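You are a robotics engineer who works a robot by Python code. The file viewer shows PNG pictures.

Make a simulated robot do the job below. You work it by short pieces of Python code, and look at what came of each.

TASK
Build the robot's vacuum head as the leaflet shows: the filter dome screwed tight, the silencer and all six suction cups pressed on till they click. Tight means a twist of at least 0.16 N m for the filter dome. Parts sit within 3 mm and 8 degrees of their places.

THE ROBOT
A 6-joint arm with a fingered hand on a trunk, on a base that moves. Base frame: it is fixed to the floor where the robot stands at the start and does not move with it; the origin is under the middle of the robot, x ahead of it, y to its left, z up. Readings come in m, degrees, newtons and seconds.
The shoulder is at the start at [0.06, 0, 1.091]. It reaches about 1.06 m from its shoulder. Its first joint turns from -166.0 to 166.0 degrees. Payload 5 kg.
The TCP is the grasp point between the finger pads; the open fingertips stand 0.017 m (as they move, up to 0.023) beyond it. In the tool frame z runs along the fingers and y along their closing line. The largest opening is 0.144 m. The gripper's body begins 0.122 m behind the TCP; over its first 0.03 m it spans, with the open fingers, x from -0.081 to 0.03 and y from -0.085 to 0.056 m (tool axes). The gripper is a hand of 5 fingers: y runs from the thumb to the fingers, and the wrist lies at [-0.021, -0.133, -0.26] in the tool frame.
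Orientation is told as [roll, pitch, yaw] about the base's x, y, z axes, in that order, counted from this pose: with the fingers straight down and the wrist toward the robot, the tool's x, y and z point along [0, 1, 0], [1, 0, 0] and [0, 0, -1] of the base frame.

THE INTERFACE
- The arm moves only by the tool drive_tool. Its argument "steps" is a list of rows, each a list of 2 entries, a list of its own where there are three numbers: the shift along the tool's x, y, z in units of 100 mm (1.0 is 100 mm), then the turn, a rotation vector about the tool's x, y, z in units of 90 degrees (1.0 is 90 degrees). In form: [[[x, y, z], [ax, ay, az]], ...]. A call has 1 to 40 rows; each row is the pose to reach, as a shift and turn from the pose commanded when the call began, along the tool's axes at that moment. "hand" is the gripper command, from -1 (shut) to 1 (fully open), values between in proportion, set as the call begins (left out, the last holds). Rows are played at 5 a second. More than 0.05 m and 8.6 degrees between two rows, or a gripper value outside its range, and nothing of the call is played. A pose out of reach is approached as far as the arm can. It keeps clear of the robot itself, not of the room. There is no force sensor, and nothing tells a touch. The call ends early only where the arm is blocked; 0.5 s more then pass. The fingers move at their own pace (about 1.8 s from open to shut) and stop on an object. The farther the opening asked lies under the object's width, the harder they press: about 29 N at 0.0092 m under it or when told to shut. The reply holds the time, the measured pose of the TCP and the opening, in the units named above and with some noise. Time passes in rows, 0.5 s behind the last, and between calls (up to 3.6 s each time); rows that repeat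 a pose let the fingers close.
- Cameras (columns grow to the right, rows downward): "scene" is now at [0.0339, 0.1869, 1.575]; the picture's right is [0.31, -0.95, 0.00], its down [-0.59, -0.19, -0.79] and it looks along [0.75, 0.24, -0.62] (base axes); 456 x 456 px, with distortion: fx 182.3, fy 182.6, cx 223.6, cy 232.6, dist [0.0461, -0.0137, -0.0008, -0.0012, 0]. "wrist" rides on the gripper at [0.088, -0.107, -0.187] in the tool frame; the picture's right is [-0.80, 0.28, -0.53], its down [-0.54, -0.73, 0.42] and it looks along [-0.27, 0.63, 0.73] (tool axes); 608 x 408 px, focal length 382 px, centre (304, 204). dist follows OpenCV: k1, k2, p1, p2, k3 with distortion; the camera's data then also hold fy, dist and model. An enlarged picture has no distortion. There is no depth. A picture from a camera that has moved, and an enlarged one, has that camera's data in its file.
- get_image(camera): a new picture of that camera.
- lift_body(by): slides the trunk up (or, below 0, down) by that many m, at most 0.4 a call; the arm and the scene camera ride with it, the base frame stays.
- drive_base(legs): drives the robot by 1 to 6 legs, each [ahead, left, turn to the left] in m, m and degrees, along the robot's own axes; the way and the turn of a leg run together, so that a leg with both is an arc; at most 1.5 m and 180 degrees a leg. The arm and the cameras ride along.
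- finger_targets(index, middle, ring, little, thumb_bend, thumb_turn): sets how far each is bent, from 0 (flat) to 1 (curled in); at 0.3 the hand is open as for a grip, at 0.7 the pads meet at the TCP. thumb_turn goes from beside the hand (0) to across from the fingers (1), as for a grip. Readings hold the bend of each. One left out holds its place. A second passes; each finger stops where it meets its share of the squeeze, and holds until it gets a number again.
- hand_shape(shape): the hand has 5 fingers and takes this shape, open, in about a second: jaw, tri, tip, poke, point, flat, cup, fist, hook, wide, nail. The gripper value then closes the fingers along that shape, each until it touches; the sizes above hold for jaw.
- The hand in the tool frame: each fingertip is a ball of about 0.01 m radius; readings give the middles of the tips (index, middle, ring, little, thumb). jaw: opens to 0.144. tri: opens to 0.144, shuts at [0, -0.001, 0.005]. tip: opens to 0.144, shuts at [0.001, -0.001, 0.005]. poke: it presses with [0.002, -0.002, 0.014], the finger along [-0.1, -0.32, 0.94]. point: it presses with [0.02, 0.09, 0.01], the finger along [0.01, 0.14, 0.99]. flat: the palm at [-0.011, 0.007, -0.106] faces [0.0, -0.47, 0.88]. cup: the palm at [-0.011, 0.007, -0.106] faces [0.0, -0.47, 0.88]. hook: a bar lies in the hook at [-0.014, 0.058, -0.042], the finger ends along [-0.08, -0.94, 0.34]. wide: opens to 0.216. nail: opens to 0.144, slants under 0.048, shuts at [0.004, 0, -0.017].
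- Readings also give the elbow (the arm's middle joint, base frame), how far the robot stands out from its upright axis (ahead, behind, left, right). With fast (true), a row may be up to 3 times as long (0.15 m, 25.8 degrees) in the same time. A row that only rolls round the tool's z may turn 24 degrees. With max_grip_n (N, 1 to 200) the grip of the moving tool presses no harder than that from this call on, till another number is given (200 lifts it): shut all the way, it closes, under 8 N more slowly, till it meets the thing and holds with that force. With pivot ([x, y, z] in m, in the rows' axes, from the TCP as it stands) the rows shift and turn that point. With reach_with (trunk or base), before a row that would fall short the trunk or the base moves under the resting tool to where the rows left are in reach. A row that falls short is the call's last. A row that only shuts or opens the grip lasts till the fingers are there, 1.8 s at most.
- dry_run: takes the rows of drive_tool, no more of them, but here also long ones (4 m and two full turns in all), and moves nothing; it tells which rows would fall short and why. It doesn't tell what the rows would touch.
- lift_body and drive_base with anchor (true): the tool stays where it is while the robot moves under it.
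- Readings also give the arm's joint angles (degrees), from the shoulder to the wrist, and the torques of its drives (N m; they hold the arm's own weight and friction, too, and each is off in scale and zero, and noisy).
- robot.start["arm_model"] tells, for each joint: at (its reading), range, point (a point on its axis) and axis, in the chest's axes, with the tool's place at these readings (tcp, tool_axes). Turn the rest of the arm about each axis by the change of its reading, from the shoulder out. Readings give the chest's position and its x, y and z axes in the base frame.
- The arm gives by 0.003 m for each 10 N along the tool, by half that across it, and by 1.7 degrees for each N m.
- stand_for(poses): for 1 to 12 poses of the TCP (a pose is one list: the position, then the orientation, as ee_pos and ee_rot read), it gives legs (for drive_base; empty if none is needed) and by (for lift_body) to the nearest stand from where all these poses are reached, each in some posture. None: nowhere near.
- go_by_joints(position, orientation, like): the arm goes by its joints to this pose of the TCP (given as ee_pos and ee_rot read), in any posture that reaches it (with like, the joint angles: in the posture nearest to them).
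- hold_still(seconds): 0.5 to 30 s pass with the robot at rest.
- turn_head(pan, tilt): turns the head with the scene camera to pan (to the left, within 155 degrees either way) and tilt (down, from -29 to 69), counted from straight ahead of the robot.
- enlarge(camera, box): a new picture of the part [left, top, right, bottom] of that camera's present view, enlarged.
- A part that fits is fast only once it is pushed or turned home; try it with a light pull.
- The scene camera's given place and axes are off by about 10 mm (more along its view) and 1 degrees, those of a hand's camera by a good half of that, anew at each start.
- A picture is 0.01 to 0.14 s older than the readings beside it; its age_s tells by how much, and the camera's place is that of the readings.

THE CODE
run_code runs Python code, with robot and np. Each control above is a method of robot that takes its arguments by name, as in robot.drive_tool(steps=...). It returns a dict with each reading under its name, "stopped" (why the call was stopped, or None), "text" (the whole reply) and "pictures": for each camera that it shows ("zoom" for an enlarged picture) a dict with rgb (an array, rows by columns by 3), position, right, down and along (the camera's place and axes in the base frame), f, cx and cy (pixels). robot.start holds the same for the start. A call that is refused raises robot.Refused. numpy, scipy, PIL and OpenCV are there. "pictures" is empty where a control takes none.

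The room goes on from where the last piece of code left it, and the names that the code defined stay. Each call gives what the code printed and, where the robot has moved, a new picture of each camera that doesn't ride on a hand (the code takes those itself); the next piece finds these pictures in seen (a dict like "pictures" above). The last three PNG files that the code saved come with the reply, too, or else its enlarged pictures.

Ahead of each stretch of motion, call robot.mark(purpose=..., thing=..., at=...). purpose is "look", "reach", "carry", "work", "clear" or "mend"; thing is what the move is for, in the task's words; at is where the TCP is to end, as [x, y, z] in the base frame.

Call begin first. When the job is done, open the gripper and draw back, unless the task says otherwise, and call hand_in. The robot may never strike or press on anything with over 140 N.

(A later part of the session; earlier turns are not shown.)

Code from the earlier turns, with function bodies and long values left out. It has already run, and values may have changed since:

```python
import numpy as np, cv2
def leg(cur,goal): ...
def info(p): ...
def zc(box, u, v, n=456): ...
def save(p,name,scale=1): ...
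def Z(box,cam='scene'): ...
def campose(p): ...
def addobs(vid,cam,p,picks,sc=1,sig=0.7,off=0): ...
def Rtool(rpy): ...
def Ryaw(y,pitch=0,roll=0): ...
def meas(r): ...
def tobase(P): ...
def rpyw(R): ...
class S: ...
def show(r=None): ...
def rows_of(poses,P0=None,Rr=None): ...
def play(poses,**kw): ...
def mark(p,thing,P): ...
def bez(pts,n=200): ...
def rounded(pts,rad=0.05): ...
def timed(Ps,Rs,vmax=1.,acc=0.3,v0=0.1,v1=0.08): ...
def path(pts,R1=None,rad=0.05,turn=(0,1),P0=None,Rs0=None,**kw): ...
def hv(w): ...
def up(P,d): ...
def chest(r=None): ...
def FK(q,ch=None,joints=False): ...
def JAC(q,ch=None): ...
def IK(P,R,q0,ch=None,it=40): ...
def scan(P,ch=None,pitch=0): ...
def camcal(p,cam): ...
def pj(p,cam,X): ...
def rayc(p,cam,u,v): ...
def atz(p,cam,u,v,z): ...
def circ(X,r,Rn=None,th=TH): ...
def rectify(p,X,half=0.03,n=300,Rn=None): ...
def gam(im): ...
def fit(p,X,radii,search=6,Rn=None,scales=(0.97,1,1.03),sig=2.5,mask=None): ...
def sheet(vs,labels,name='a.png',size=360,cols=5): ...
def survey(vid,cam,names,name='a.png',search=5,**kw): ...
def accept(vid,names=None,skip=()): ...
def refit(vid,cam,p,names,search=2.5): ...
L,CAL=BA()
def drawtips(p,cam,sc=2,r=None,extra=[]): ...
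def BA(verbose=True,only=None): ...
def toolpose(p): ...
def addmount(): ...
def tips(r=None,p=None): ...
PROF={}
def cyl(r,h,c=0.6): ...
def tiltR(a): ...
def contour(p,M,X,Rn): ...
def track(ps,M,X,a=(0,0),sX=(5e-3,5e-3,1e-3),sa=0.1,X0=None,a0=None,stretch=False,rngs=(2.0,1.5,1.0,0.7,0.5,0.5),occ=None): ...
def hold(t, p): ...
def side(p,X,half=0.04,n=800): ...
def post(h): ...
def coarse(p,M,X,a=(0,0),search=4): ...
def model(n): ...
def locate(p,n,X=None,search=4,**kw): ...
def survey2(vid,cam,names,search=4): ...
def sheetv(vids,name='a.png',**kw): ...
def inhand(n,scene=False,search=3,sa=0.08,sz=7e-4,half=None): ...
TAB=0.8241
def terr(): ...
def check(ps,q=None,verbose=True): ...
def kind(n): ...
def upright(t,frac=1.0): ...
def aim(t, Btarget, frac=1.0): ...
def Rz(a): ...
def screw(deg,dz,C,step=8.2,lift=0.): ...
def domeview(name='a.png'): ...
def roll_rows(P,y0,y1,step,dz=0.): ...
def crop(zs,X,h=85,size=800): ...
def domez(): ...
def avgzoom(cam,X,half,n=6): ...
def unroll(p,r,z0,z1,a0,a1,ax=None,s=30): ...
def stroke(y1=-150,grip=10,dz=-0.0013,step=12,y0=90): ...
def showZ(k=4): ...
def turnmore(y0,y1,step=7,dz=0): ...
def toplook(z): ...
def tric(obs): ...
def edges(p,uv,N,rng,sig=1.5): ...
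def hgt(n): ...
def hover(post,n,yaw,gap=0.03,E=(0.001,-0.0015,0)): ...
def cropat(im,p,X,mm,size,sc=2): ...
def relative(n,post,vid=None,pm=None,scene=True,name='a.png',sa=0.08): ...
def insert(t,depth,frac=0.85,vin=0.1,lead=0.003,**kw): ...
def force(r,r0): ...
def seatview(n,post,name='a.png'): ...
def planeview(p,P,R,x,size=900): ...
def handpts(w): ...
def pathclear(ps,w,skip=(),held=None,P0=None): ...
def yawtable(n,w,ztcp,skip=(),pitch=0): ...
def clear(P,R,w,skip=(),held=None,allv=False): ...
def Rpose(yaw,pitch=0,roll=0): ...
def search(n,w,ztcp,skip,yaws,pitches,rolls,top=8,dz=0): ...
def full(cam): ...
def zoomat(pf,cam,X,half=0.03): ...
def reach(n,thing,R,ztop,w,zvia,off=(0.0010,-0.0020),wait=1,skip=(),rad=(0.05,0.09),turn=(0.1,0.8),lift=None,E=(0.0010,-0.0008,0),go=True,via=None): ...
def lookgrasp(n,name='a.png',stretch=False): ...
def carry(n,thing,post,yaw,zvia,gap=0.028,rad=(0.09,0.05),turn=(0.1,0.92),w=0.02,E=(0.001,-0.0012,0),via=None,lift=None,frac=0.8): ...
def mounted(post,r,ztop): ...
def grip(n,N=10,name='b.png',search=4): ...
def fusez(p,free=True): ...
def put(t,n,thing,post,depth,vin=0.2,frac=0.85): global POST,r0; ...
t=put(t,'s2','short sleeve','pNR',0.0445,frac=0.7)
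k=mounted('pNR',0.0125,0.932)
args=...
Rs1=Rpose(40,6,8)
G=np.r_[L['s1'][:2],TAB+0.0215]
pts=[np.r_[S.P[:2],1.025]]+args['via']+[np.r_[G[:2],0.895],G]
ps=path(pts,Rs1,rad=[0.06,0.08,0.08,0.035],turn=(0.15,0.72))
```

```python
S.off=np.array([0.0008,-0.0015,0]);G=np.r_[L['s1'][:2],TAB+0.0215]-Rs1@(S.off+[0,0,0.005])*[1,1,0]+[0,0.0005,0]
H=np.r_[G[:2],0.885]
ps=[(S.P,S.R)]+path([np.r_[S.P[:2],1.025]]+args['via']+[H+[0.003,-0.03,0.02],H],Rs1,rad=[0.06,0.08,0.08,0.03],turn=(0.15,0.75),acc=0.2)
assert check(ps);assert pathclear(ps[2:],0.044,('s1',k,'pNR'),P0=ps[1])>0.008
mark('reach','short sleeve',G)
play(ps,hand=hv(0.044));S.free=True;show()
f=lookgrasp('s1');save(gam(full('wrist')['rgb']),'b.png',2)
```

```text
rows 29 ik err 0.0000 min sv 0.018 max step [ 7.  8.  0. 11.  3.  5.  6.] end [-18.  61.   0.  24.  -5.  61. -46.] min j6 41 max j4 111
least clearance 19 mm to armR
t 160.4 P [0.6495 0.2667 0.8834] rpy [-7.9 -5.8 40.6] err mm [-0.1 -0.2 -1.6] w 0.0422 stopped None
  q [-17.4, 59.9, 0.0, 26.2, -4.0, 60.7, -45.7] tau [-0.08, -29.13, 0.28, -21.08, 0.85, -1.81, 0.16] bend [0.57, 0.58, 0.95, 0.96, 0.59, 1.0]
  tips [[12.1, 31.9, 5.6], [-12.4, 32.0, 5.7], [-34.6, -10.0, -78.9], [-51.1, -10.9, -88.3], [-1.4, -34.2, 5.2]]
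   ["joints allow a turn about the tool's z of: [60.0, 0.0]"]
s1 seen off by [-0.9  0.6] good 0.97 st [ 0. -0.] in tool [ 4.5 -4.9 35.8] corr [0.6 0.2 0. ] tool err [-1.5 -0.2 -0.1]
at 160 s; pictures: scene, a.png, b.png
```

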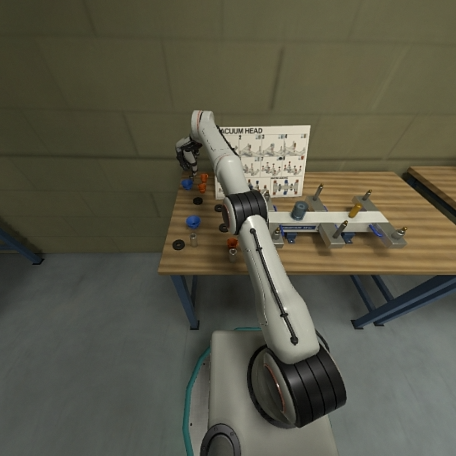

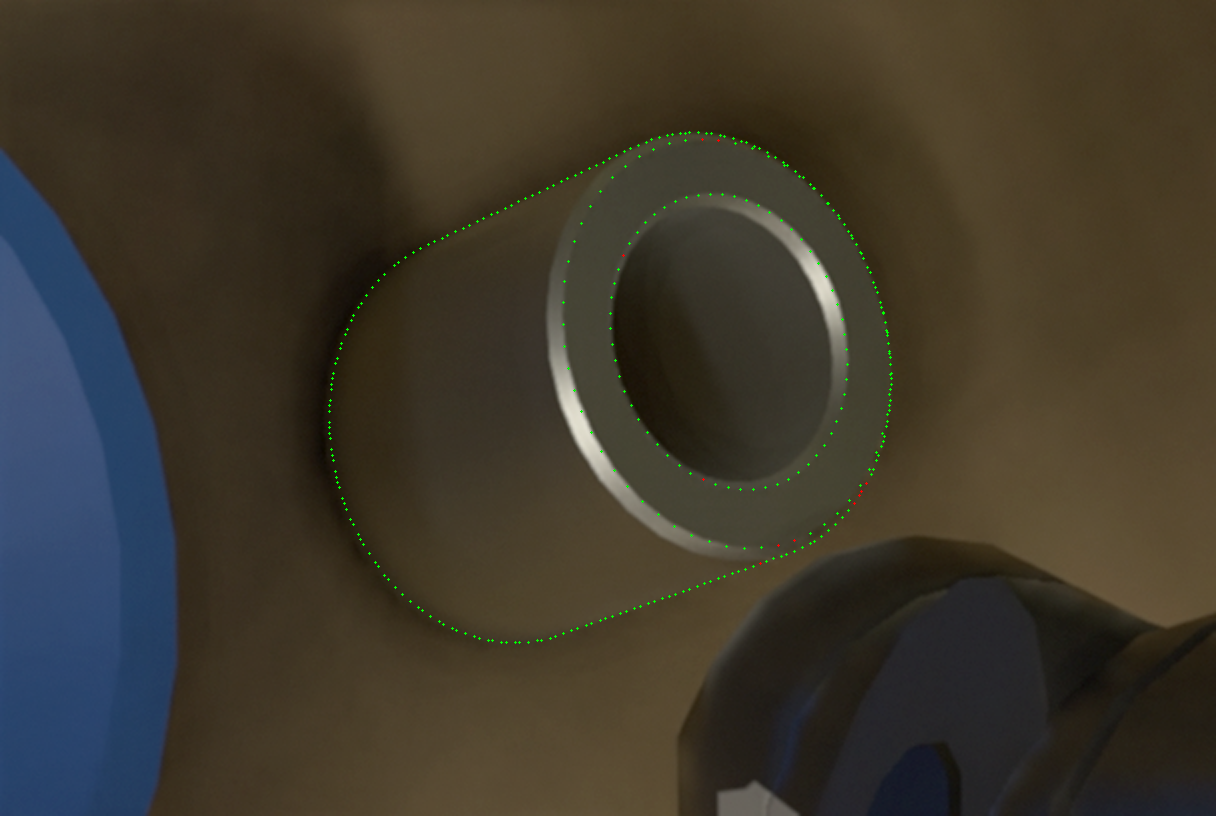

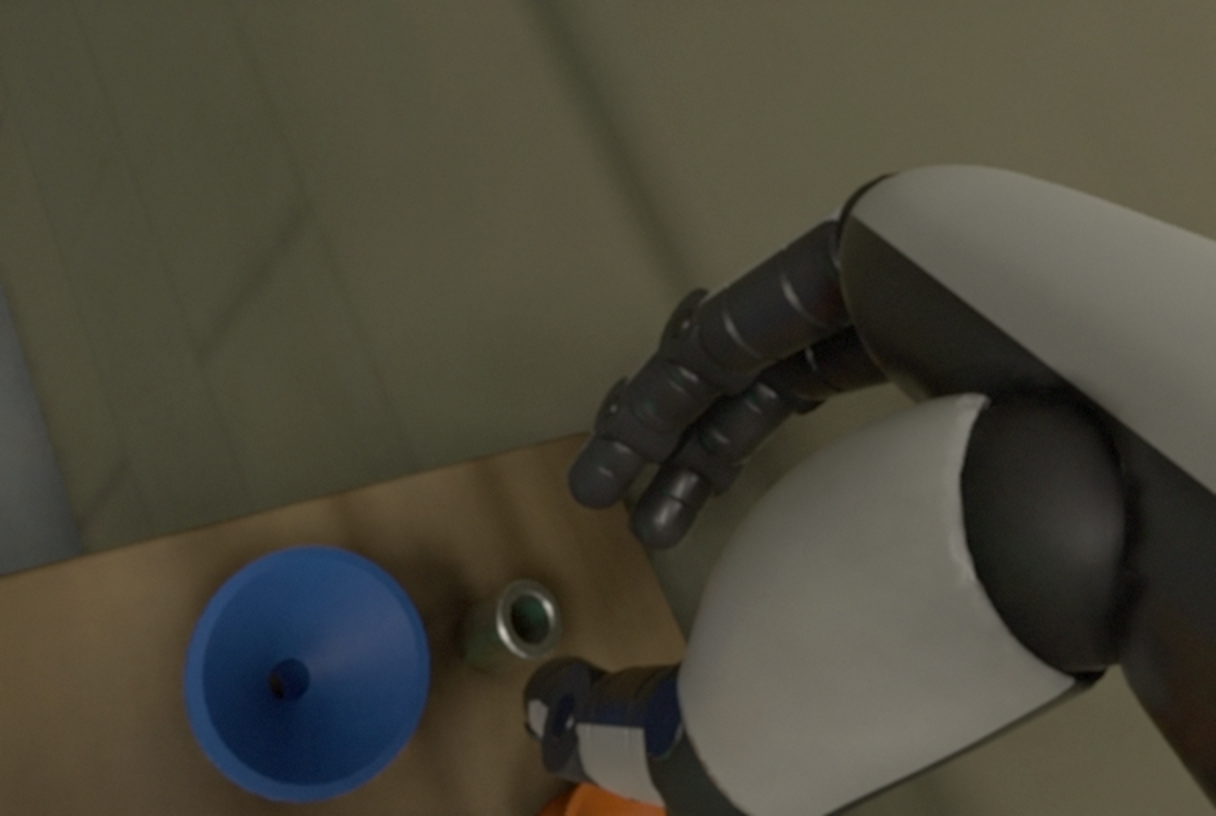

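```python
G=np.r_[(S.P+S.corr)[:2],TAB+0.022]
play(path([G],vmax=0.35));show()
f=lookgrasp('s1')
if f['good']>0.6 and np.linalg.norm(S.corr)<0.005: t=grip('s1',8)
```

```text
t 162.4 P [0.6514 0.2655 0.8456] rpy [-7.9 -6.  40.6] err mm [ 1.2 -1.7 -0.5] w 0.0422 stopped None
  q [-17.3, 57.2, 0.0, 36.4, 0.3, 51.8, -45.5] tau [-0.21, -29.29, 1.12, -21.83, 1.03, -1.91, 0.11] bend [0.57, 0.58, 0.95, 0.96, 0.59, 1.0]
  tips [[12.1, 31.9, 5.6], [-12.4, 32.0, 5.7], [-34.6, -10.0, -78.9], [-51.1, -10.9, -88.3], [-1.4, -34.2, 5.2]]
   ["joints allow a turn about the tool's z of: [60.0, -10.0]"]
s1 seen off by [0.  0.2] good 0.85 st [ 0. -0.] in tool [ 0.4  1.2 -1.9] corr [-1.7  1.1  0. ] tool err [ 1.1 -1.6  0.5]
t 163.2 P [0.6488 0.2676 0.844 ] rpy [-7.9 -5.8 40.6] err mm [ 0.3 -0.7 -2.1] w 0.0208 stopped None
  q [-17.4, 58.0, 0.0, 35.1, -0.2, 52.5, -45.3] tau [0.03, -29.16, 0.87, -21.06, 1.09, -1.85, 0.1] bend [0.64, 0.63, 0.95, 0.96, 0.64, 1.0]
  tips [[11.5, 20.2, 6.1], [-12.0, 21.6, 6.1], [-34.6, -10.0, -78.9], [-51.1, -10.9, -88.3], [0.0, -22.3, 4.8]]
   ["joints allow a turn about the tool's z of: [60.0, -10.0]"]
part top [0.649  0.268  0.8483] bottom [0.649  0.2677 0.8239] tilt [-0.7 -0.1] good 0.83 | tool err [ 0.7 -0.6  0. ]
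in hand [-0.4  0.6 -2.1] tilt deg [-8.1  6.4]
at 163 s; pictures: scene, a.png, b.png
```

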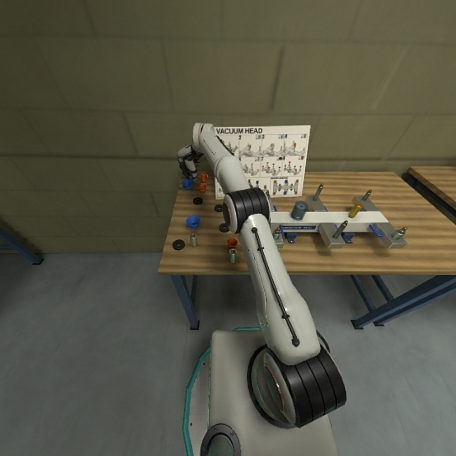

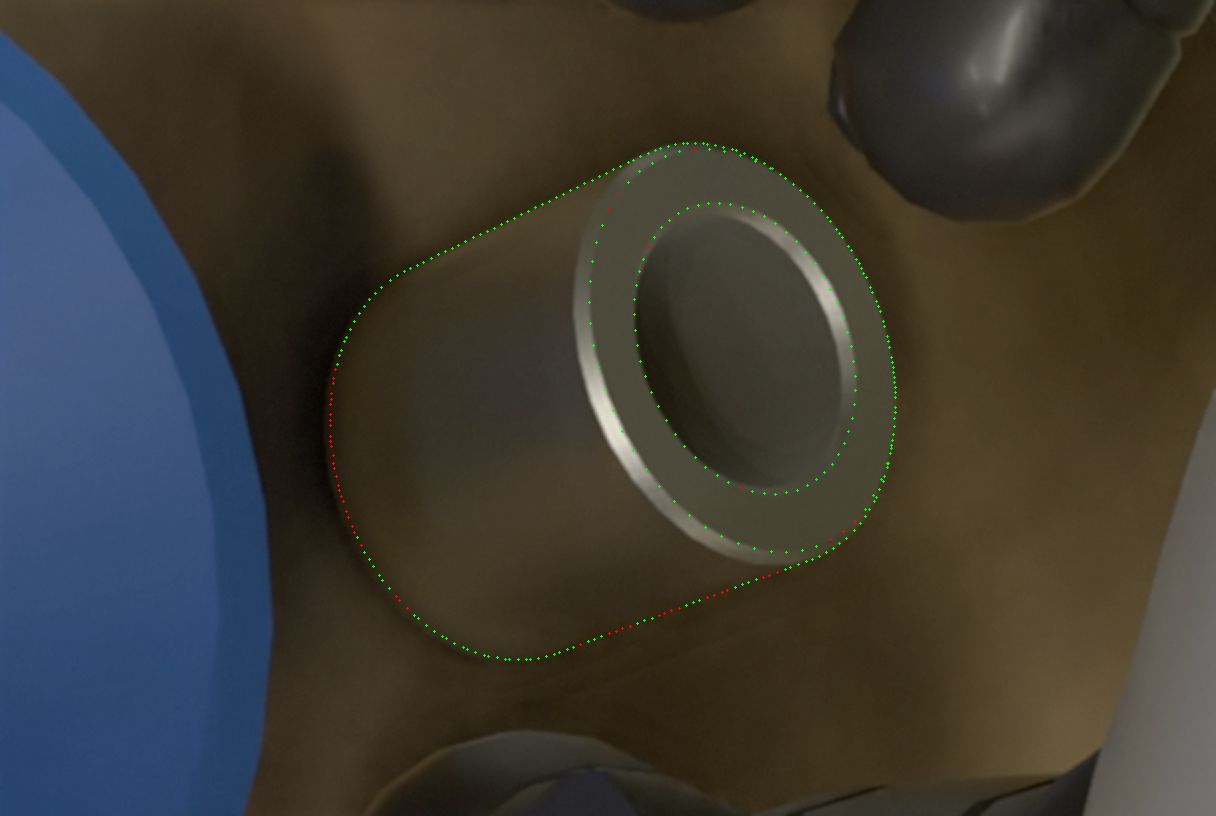

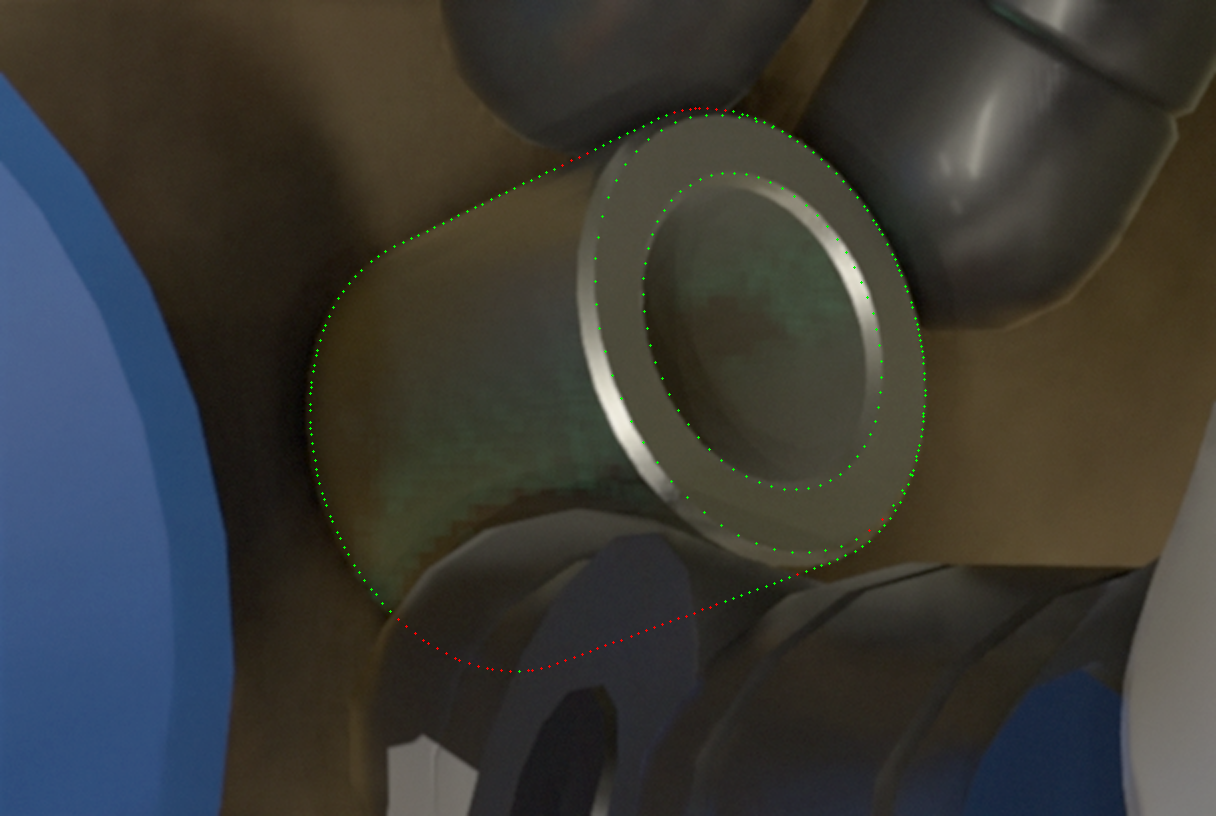

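```python
ok=carry('s1','short sleeve','pFR',10,1.035,gap=0.03,rad=(0.03,0.06),lift=0.905,via=[np.array([0.675,0.04,0.98]),np.array([1.0,-0.03,1.04])],E=(0.0005,-0.0012,0),turn=(0.25,0.9))
if ok: t=relative('s1','pFR',sa=0.12)
```

```text
rows 25 ik err 0.0000 min sv 0.021 max step [ 6. 12.  0. 18.  3.  7.  5.] end [ 47.  25.   0.  67.  17.  72. -90.] min j6 43 max j4 105
least clearance 14 mm to b1
t 169.4 P [1.3881 0.0027 1.0064] rpy [-8.1 -6.2 10.6] err mm [ 0.8 -2.4  1.3] w 0.0144 stopped None
  q [47.3, 25.3, 0.0, 66.4, 16.2, 72.1, -90.2] tau [-0.48, -21.94, 0.45, -20.66, 2.59, -0.62, 0.16] bend [0.67, 0.66, 1.0, 1.0, 0.66, 1.0]
  tips [[12.3, 15.8, 6.0], [-12.9, 18.5, 5.1], [-35.3, -5.8, -92.8], [-52.4, -6.6, -100.2], [0.4, -18.9, 3.8]]
   ["joints allow a turn about the tool's z of: [150.0, -30.0]"]
part top [1.3897 0.0063 1.0095] bottom [1.3903 0.007  0.9851] tilt [ 1.6 -1.4] good 0.71 | tool err [ 1.6 -0.1  1.2]
in hand [-1.5  1.5 -2.8] tilt deg [-6.4  4.8]
scene rel [ 0.4  1.7 32.2]
wrist rel [ 1.1  3.  32.2] post seen off by [ 1.4 -0.2] good 0.81 => rel [ 1.4  3.2 31.6]
at 169 s; pictures: scene, a.png
```

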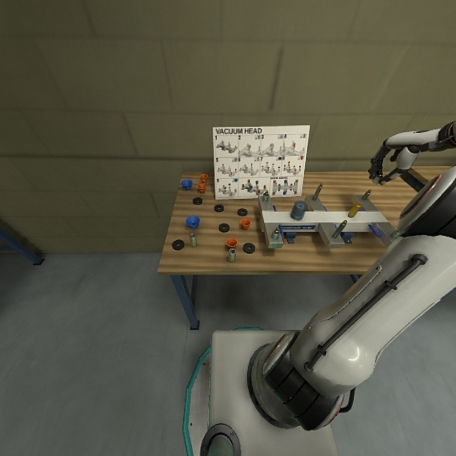

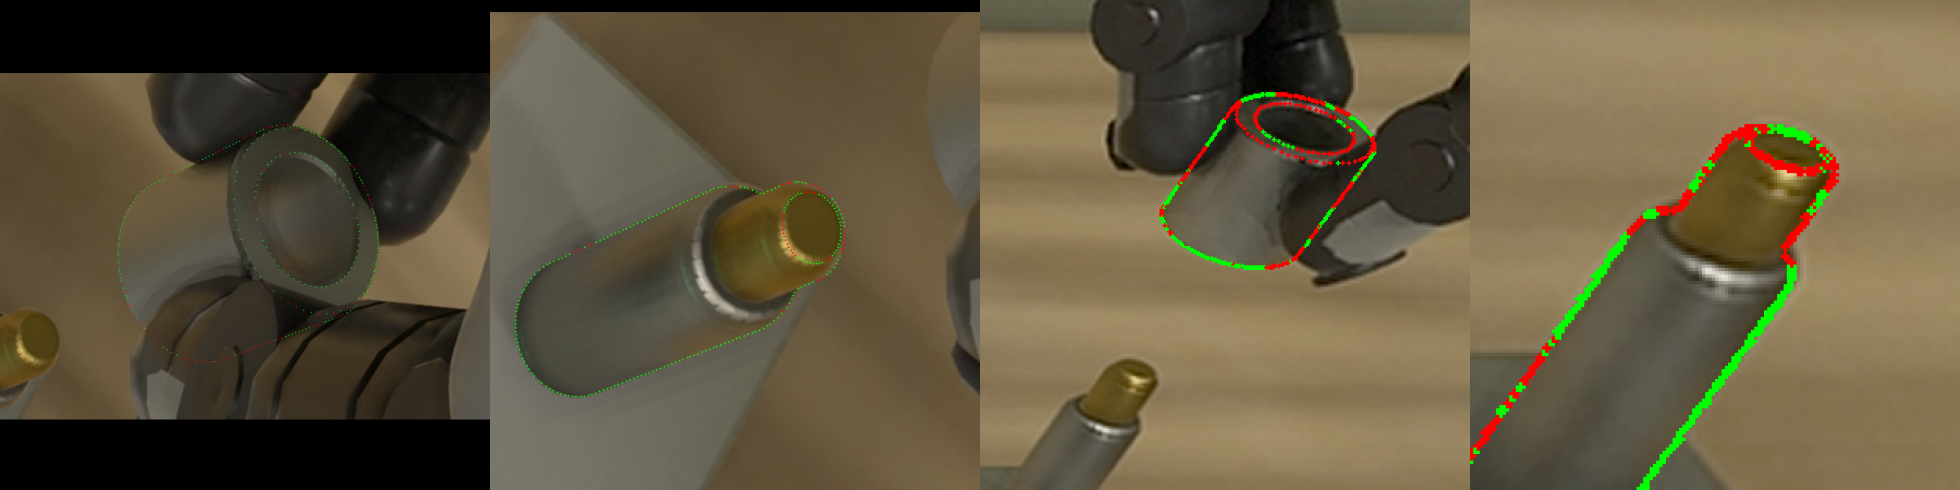

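```python
t=put(t,'s1','short sleeve','pFR',0.044,frac=0.8)
```

```text
t 171.5 P [1.3864 0.0011 0.9291] rpy [-6.9 -5.4 10.4] err mm [ 0.1 -1.2 -0.5] w 0.0144 stopped None
  q [47.4, 26.1, 0.0, 75.5, 22.2, 63.9, -93.8] tau [-0.12, -22.26, 0.68, -20.61, 2.68, -0.52, 0.06] bend [0.67, 0.66, 1.0, 1.0, 0.66, 1.0]
  tips [[12.3, 15.8, 6.0], [-12.9, 18.5, 5.1], [-35.3, -5.8, -92.8], [-52.4, -6.6, -100.2], [0.4, -18.9, 3.8]]
   ["joints allow a turn about the tool's z of: [40.0, -50.0]"]
force [-0.2069 -0.7236  0.5584]
part top [1.3886 0.0025 0.9343] bottom [1.3888 0.0026 0.9099] tilt [ 0.3 -0.5] good 0.62 | tool err [ 1.5 -1.   1.5]
in hand [-1.4  1.3 -3. ] tilt deg [-6.3  5.2]
bottom rel. to post top [ -0.1  -1.2 -43.6]
at 172 s; pictures: scene, a.png
```

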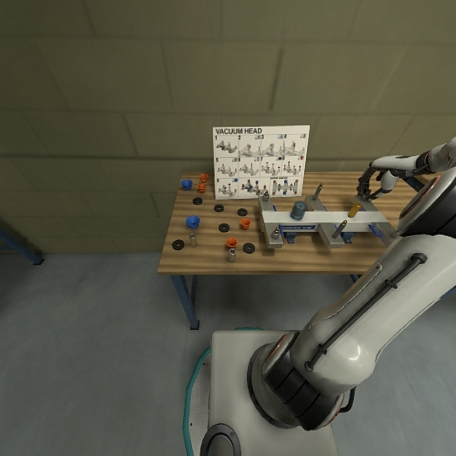

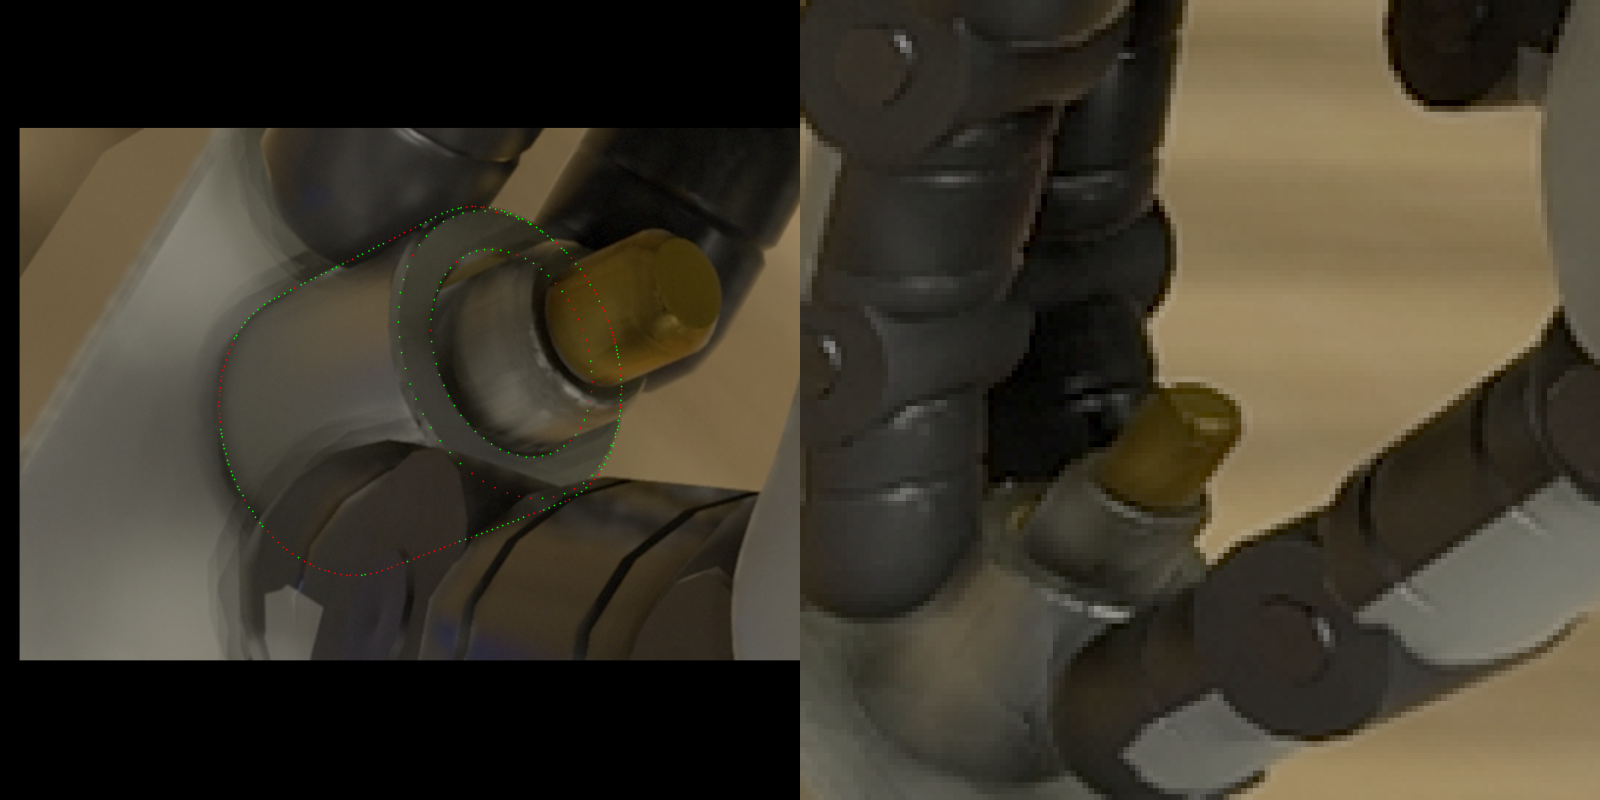

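```python
k=mounted('pFR',0.0125,0.932)
reach('l1','long sleeve',Ryaw(35),TAB+0.047,0.046,1.02,lift=1.025,skip=(k,'pFR'),E=(0.0003,-0.0012,0),off=(0.0008,-0.001),rad=(0.06,0.12))
f=lookgrasp('l1',stretch=True)
if f['good']>0.6 and np.linalg.norm(S.corr)<0.005: t=grip('l1',8)
```

```text
rows 23 ik err 0.0000 min sv 0.039 max step [7. 6. 0. 7. 3. 8. 9.] end [-29. -13.   0. 129.  -0.  32. -20.] min j6 32 max j4 129
least clearance 19 mm to b2
t 178.2 P [ 0.7072 -0.1664  0.8699] rpy [ 0.   0.2 35.1] err mm [ 1.6 -1.2 -1.2] w 0.0454 stopped None
  q [-28.3, -13.6, 0.0, 129.3, 0.4, 32.4, -21.3] tau [0.05, -9.97, 0.77, -20.44, 0.43, -1.88, 0.11] bend [0.57, 0.57, 0.95, 0.96, 0.57, 1.0]
  tips [[12.9, 32.7, 6.0], [-13.1, 32.8, 4.8], [-35.2, -11.0, -77.6], [-52.3, -11.8, -86.9], [0.6, -34.8, 3.7]]
   ["joints allow a turn about the tool's z of: [0.0, 0.0]"]
l1 seen off by [-0.7  0.5] good 0.96 st [-0.0304 -0.0022] in tool [ 1.4 -1.  -7.2] corr [-0.5 -0.4 -0. ] tool err [ 0.1 -0.3  0.2]
t 179.7 P [ 0.7075 -0.1661  0.8695] rpy [ 0.   0.2 35.1] err mm [ 1.8 -0.9 -1.6] w 0.0166 stopped None
  q [-28.3, -13.5, 0.0, 129.3, 0.5, 32.3, -21.3] tau [-0.23, -10.06, 0.75, -20.17, 0.25, -1.85, 0.04] bend [0.66, 0.67, 0.95, 0.96, 0.64, 1.0]
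  tips [[12.0, 16.5, 6.0], [-12.1, 16.2, 6.6], [-35.2, -11.0, -77.6], [-50.3, -11.8, -88.1], [0.1, -22.9, 3.0]]
   ["joints allow a turn about the tool's z of: [0.0, 0.0]"]
part top [ 0.7072 -0.1673  0.8782] bottom [ 0.7073 -0.1664  0.8238] tilt [ 0.9 -0.1] good 0.82 | tool err [ 0.4 -0.   0.1]
in hand [ 0.2 -2.3 -7. ] tilt deg [ 0.6 -0.7]
at 180 s; pictures: scene, a.png, b.png
```

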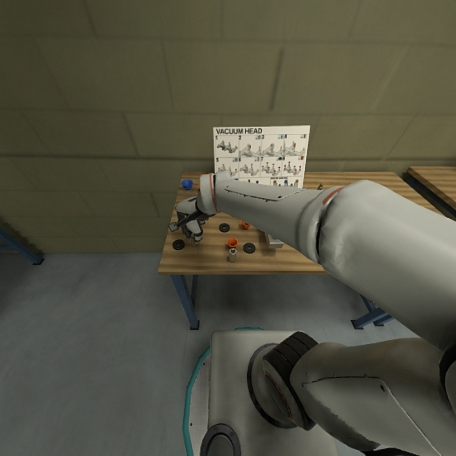

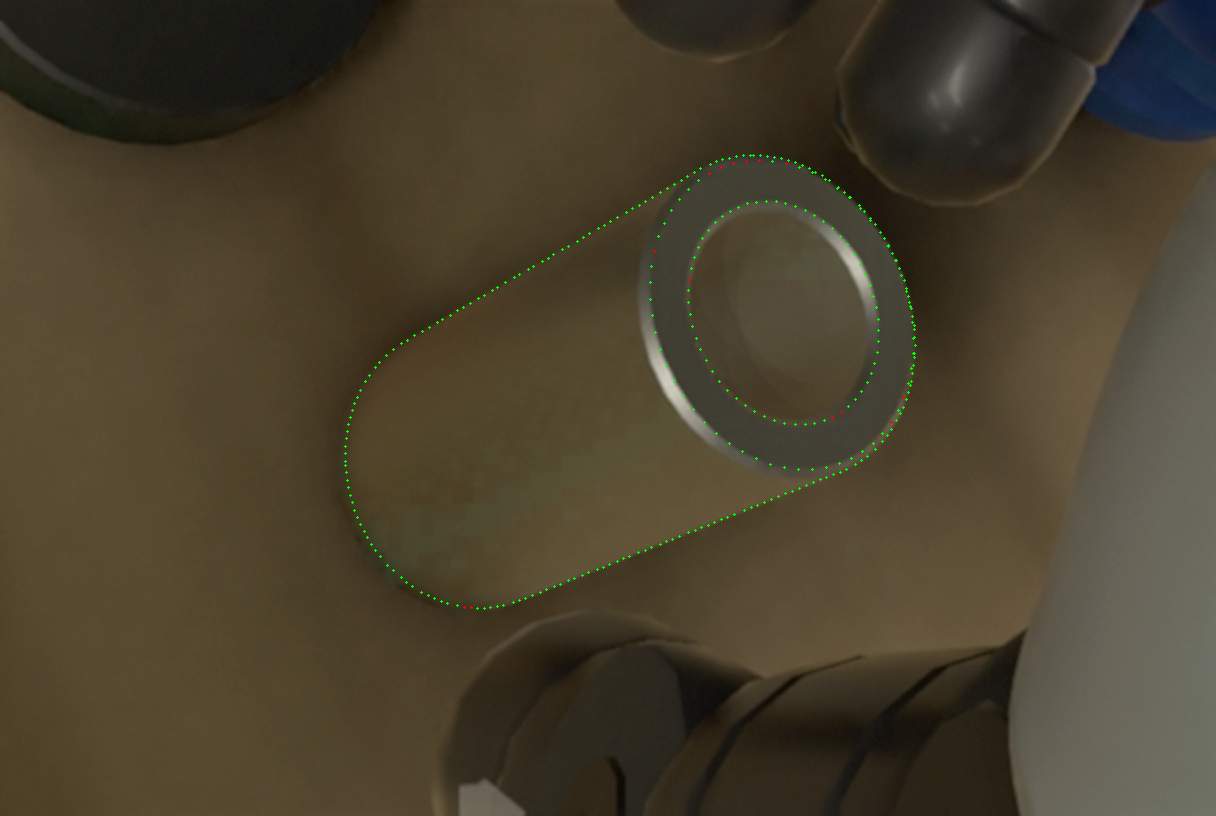

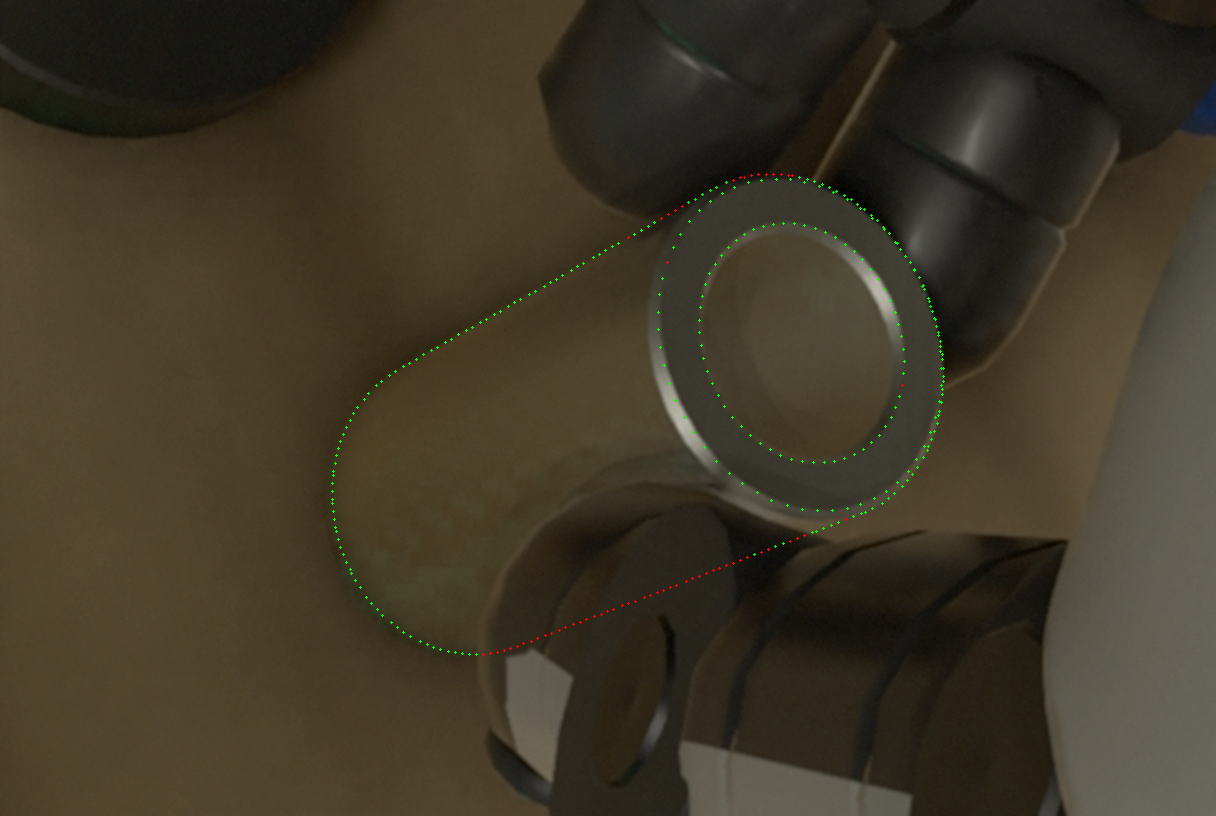

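```python
PROF['l']=dict(prof=[(11.9,0),(12.5,-.7),(12.5,-52.8),(11.9,-53.5)],top=[8.6,11.9]);PROF['pM']=post(74) if callable(post) else PROF['pM']
if carry('l1','long sleeve','pFM',30,1.07,gap=0.03,rad=(0.15,0.03),E=(0.0005,-0.0012,0)): t=relative('l1','pFM')
```

```text
rows 18 ik err 0.0000 min sv 0.041 max step [7. 5. 0. 7. 3. 7. 8.] end [ 33.  20.   0.  64.   4.  96. -93.] min j6 32 max j4 129
least clearance 25 mm to w5
t 184.6 P [1.1863 0.0046 1.0566] rpy [ 0.4  0.8 30. ] err mm [-0.9 -2.4 -1.9] w 0.0136 stopped None
  q [33.5, 19.4, 0.0, 65.1, 4.0, 95.2, -93.5] tau [-0.44, -19.79, 0.52, -19.79, 2.96, -0.15, 0.07] bend [0.67, 0.67, 1.0, 1.0, 0.65, 1.0]
  tips [[13.3, 14.1, 6.3], [-12.0, 16.7, 4.9], [-35.5, -6.2, -92.1], [-52.8, -8.2, -100.2], [-0.5, -20.0, 4.2]]
   ["joints allow a turn about the tool's z of: [150.0, -40.0]"]
part top [1.1876 0.0066 1.0658] bottom [1.1895 0.0055 1.0124] tilt [-1.1 -2.1] good 0.73 | tool err [ 0.4 -0.4 -0. ]
in hand [ 0.  -0.  -7.4] tilt deg [1.6 1.3]
scene rel [-2.  -0.8 30.4]
wrist rel [-0.2  1.9 30.4] post seen off by [ 1.  -0.3] good 0.86 => rel [-0.   2.6 28.8]
at 185 s; pictures: scene, a.png
```

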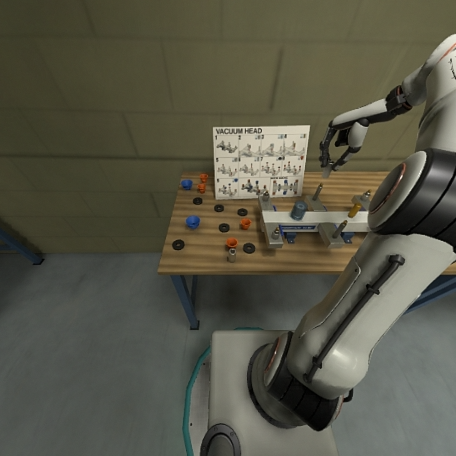

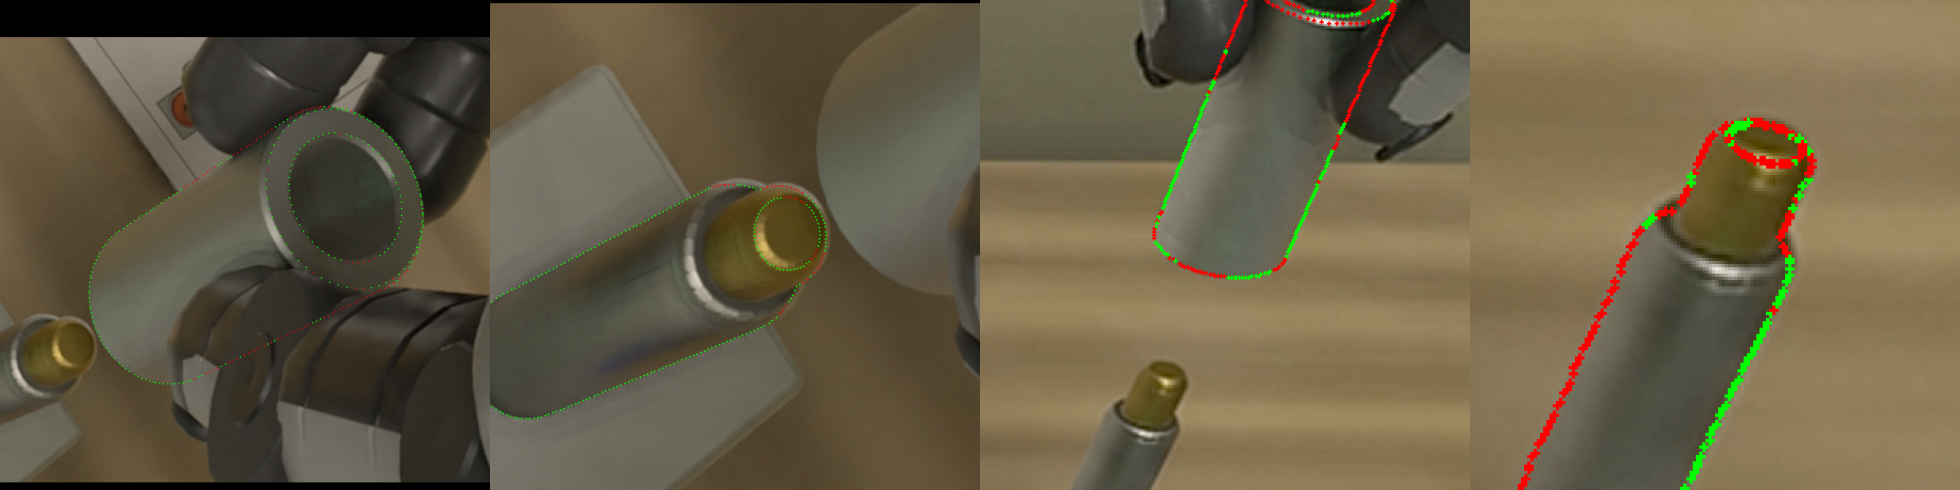

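```python
t['rel']=np.array([0.0001,0.0022,0.0292]);t['post']=t['B']-t['rel']
t=put(t,'l1','long sleeve','pFM',0.0735,vin=0.25,frac=0.95)
```

```text
t 187.1 P [1.1889 0.0029 0.9557] rpy [ 1.8 -1.3 30.1] err mm [ 0.2 -1.  -0.2] w 0.0135 stopped None
  q [34.9, 18.4, 0.0, 81.6, 15.1, 80.5, -98.1] tau [-0.36, -19.25, 0.3, -19.87, 3.03, 0.04, 0.08] bend [0.67, 0.67, 1.0, 1.0, 0.65, 1.0]
  tips [[13.3, 14.1, 6.3], [-12.0, 16.7, 4.9], [-35.5, -6.2, -92.1], [-52.8, -8.2, -100.2], [-0.5, -20.0, 4.2]]
   ["joints allow a turn about the tool's z of: [170.0, -50.0]"]
force [-0.423  -0.4072 -0.161 ]
part top [1.1891 0.0052 0.9647] bottom [1.1887 0.0046 0.9112] tilt [-0.7  0.5] good 0.73 | tool err [0.1 1.6 1.3]
in hand [ 0.  -0.2 -7.6] tilt deg [1.  1.7]
bottom rel. to post top [ -0.7   1.3 -72. ]
at 187 s; pictures: scene, a.png
```

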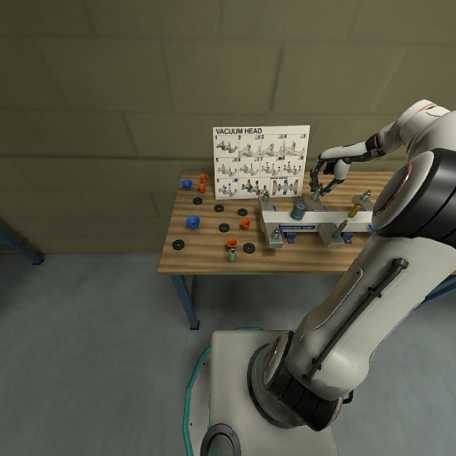

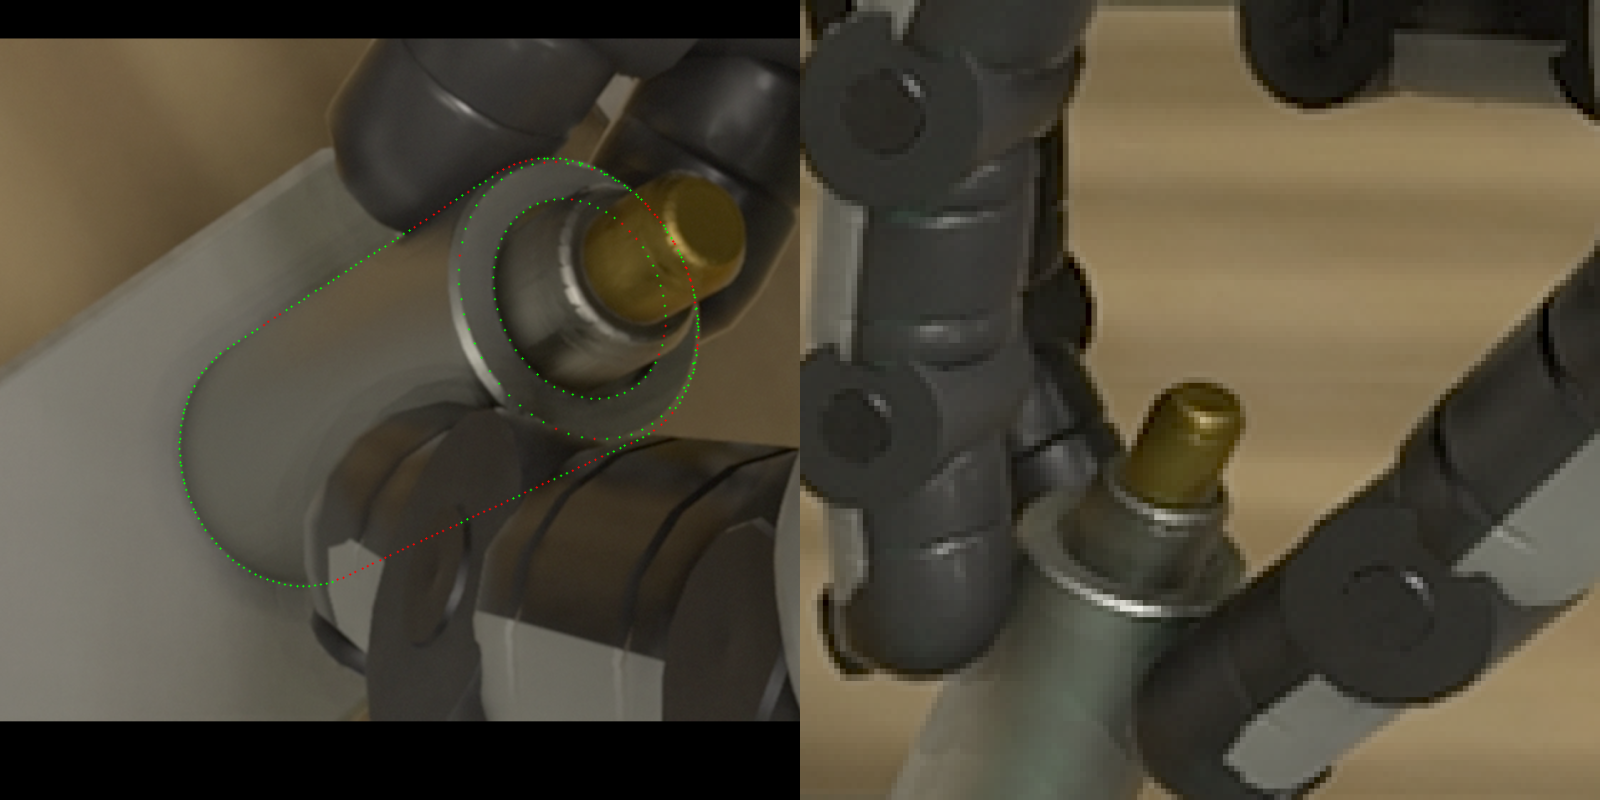

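```python
k=mounted('pFM',0.0125,0.962)
reach('l2','long sleeve',Ryaw(82),TAB+0.047,0.046,1.01,lift=1.035,skip=(k,'pFM'),E=(-0.0005,-0.0012,0),off=(0.0008,-0.001),rad=(0.05,0.1))
f=lookgrasp('l2')
if f['good']>0.6 and np.linalg.norm(S.corr)<0.005: t=grip('l2',8)
```

```text
rows 17 ik err 0.0000 min sv 0.071 max step [5. 5. 0. 6. 4. 7. 5.] end [   3.  -15.    0.  131.   18.   79. -125.] min j6 79 max j4 131
least clearance 17 mm to o3
t 192.8 P [ 0.8469 -0.2351  0.8702] rpy [ 0.1  0.  82. ] err mm [ 0.2 -1.8 -0.9] w 0.0459 stopped None
  q [3.5, -15.2, 0.0, 130.8, 18.1, 79.5, -125.2] tau [-0.01, -7.27, 0.76, -18.04, 2.68, 0.74, 0.07] bend [0.57, 0.57, 0.95, 0.96, 0.58, 1.0]
  tips [[13.4, 33.0, 5.3], [-11.9, 33.9, 6.8], [-35.2, -10.2, -78.7], [-50.6, -11.6, -87.9], [-0.2, -33.5, 4.3]]
   ["joints allow a turn about the tool's z of: [30.0, -50.0]"]
l2 seen off by [-1.   0.1] good 0.93 st [0. 0.] in tool [ 0.4 -0.2 -6.1] corr [-0.7  0.5 -0. ] tool err [-0.8 -1.6  0.4]
t 194.7 P [ 0.847  -0.235   0.8701] rpy [ 0.1  0.  82. ] err mm [ 0.4 -1.6 -1. ] w 0.016 stopped None
  q [3.5, -15.2, 0.0, 130.8, 18.0, 79.5, -125.2] tau [-0.34, -7.36, 0.79, -18.09, 2.92, 0.65, 0.13] bend [0.64, 0.66, 0.98, 0.99, 0.66, 1.0]
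  tips [[13.1, 20.7, 5.6], [-12.5, 16.7, 4.6], [-36.0, -10.1, -85.3], [-50.1, -10.6, -94.1], [0.1, -16.9, 3.9]]
   ["joints allow a turn about the tool's z of: [30.0, -50.0]"]
part top [ 0.8421 -0.2365  0.8777] bottom [ 0.844  -0.2372  0.8242] tilt [-0.8 -2. ] good 0.83 | tool err [-0.6 -1.5  0.4]
in hand [ 2.2  3.6 -6.2] tilt deg [-0.3  2.1]
at 195 s; pictures: scene, a.png, b.png
```

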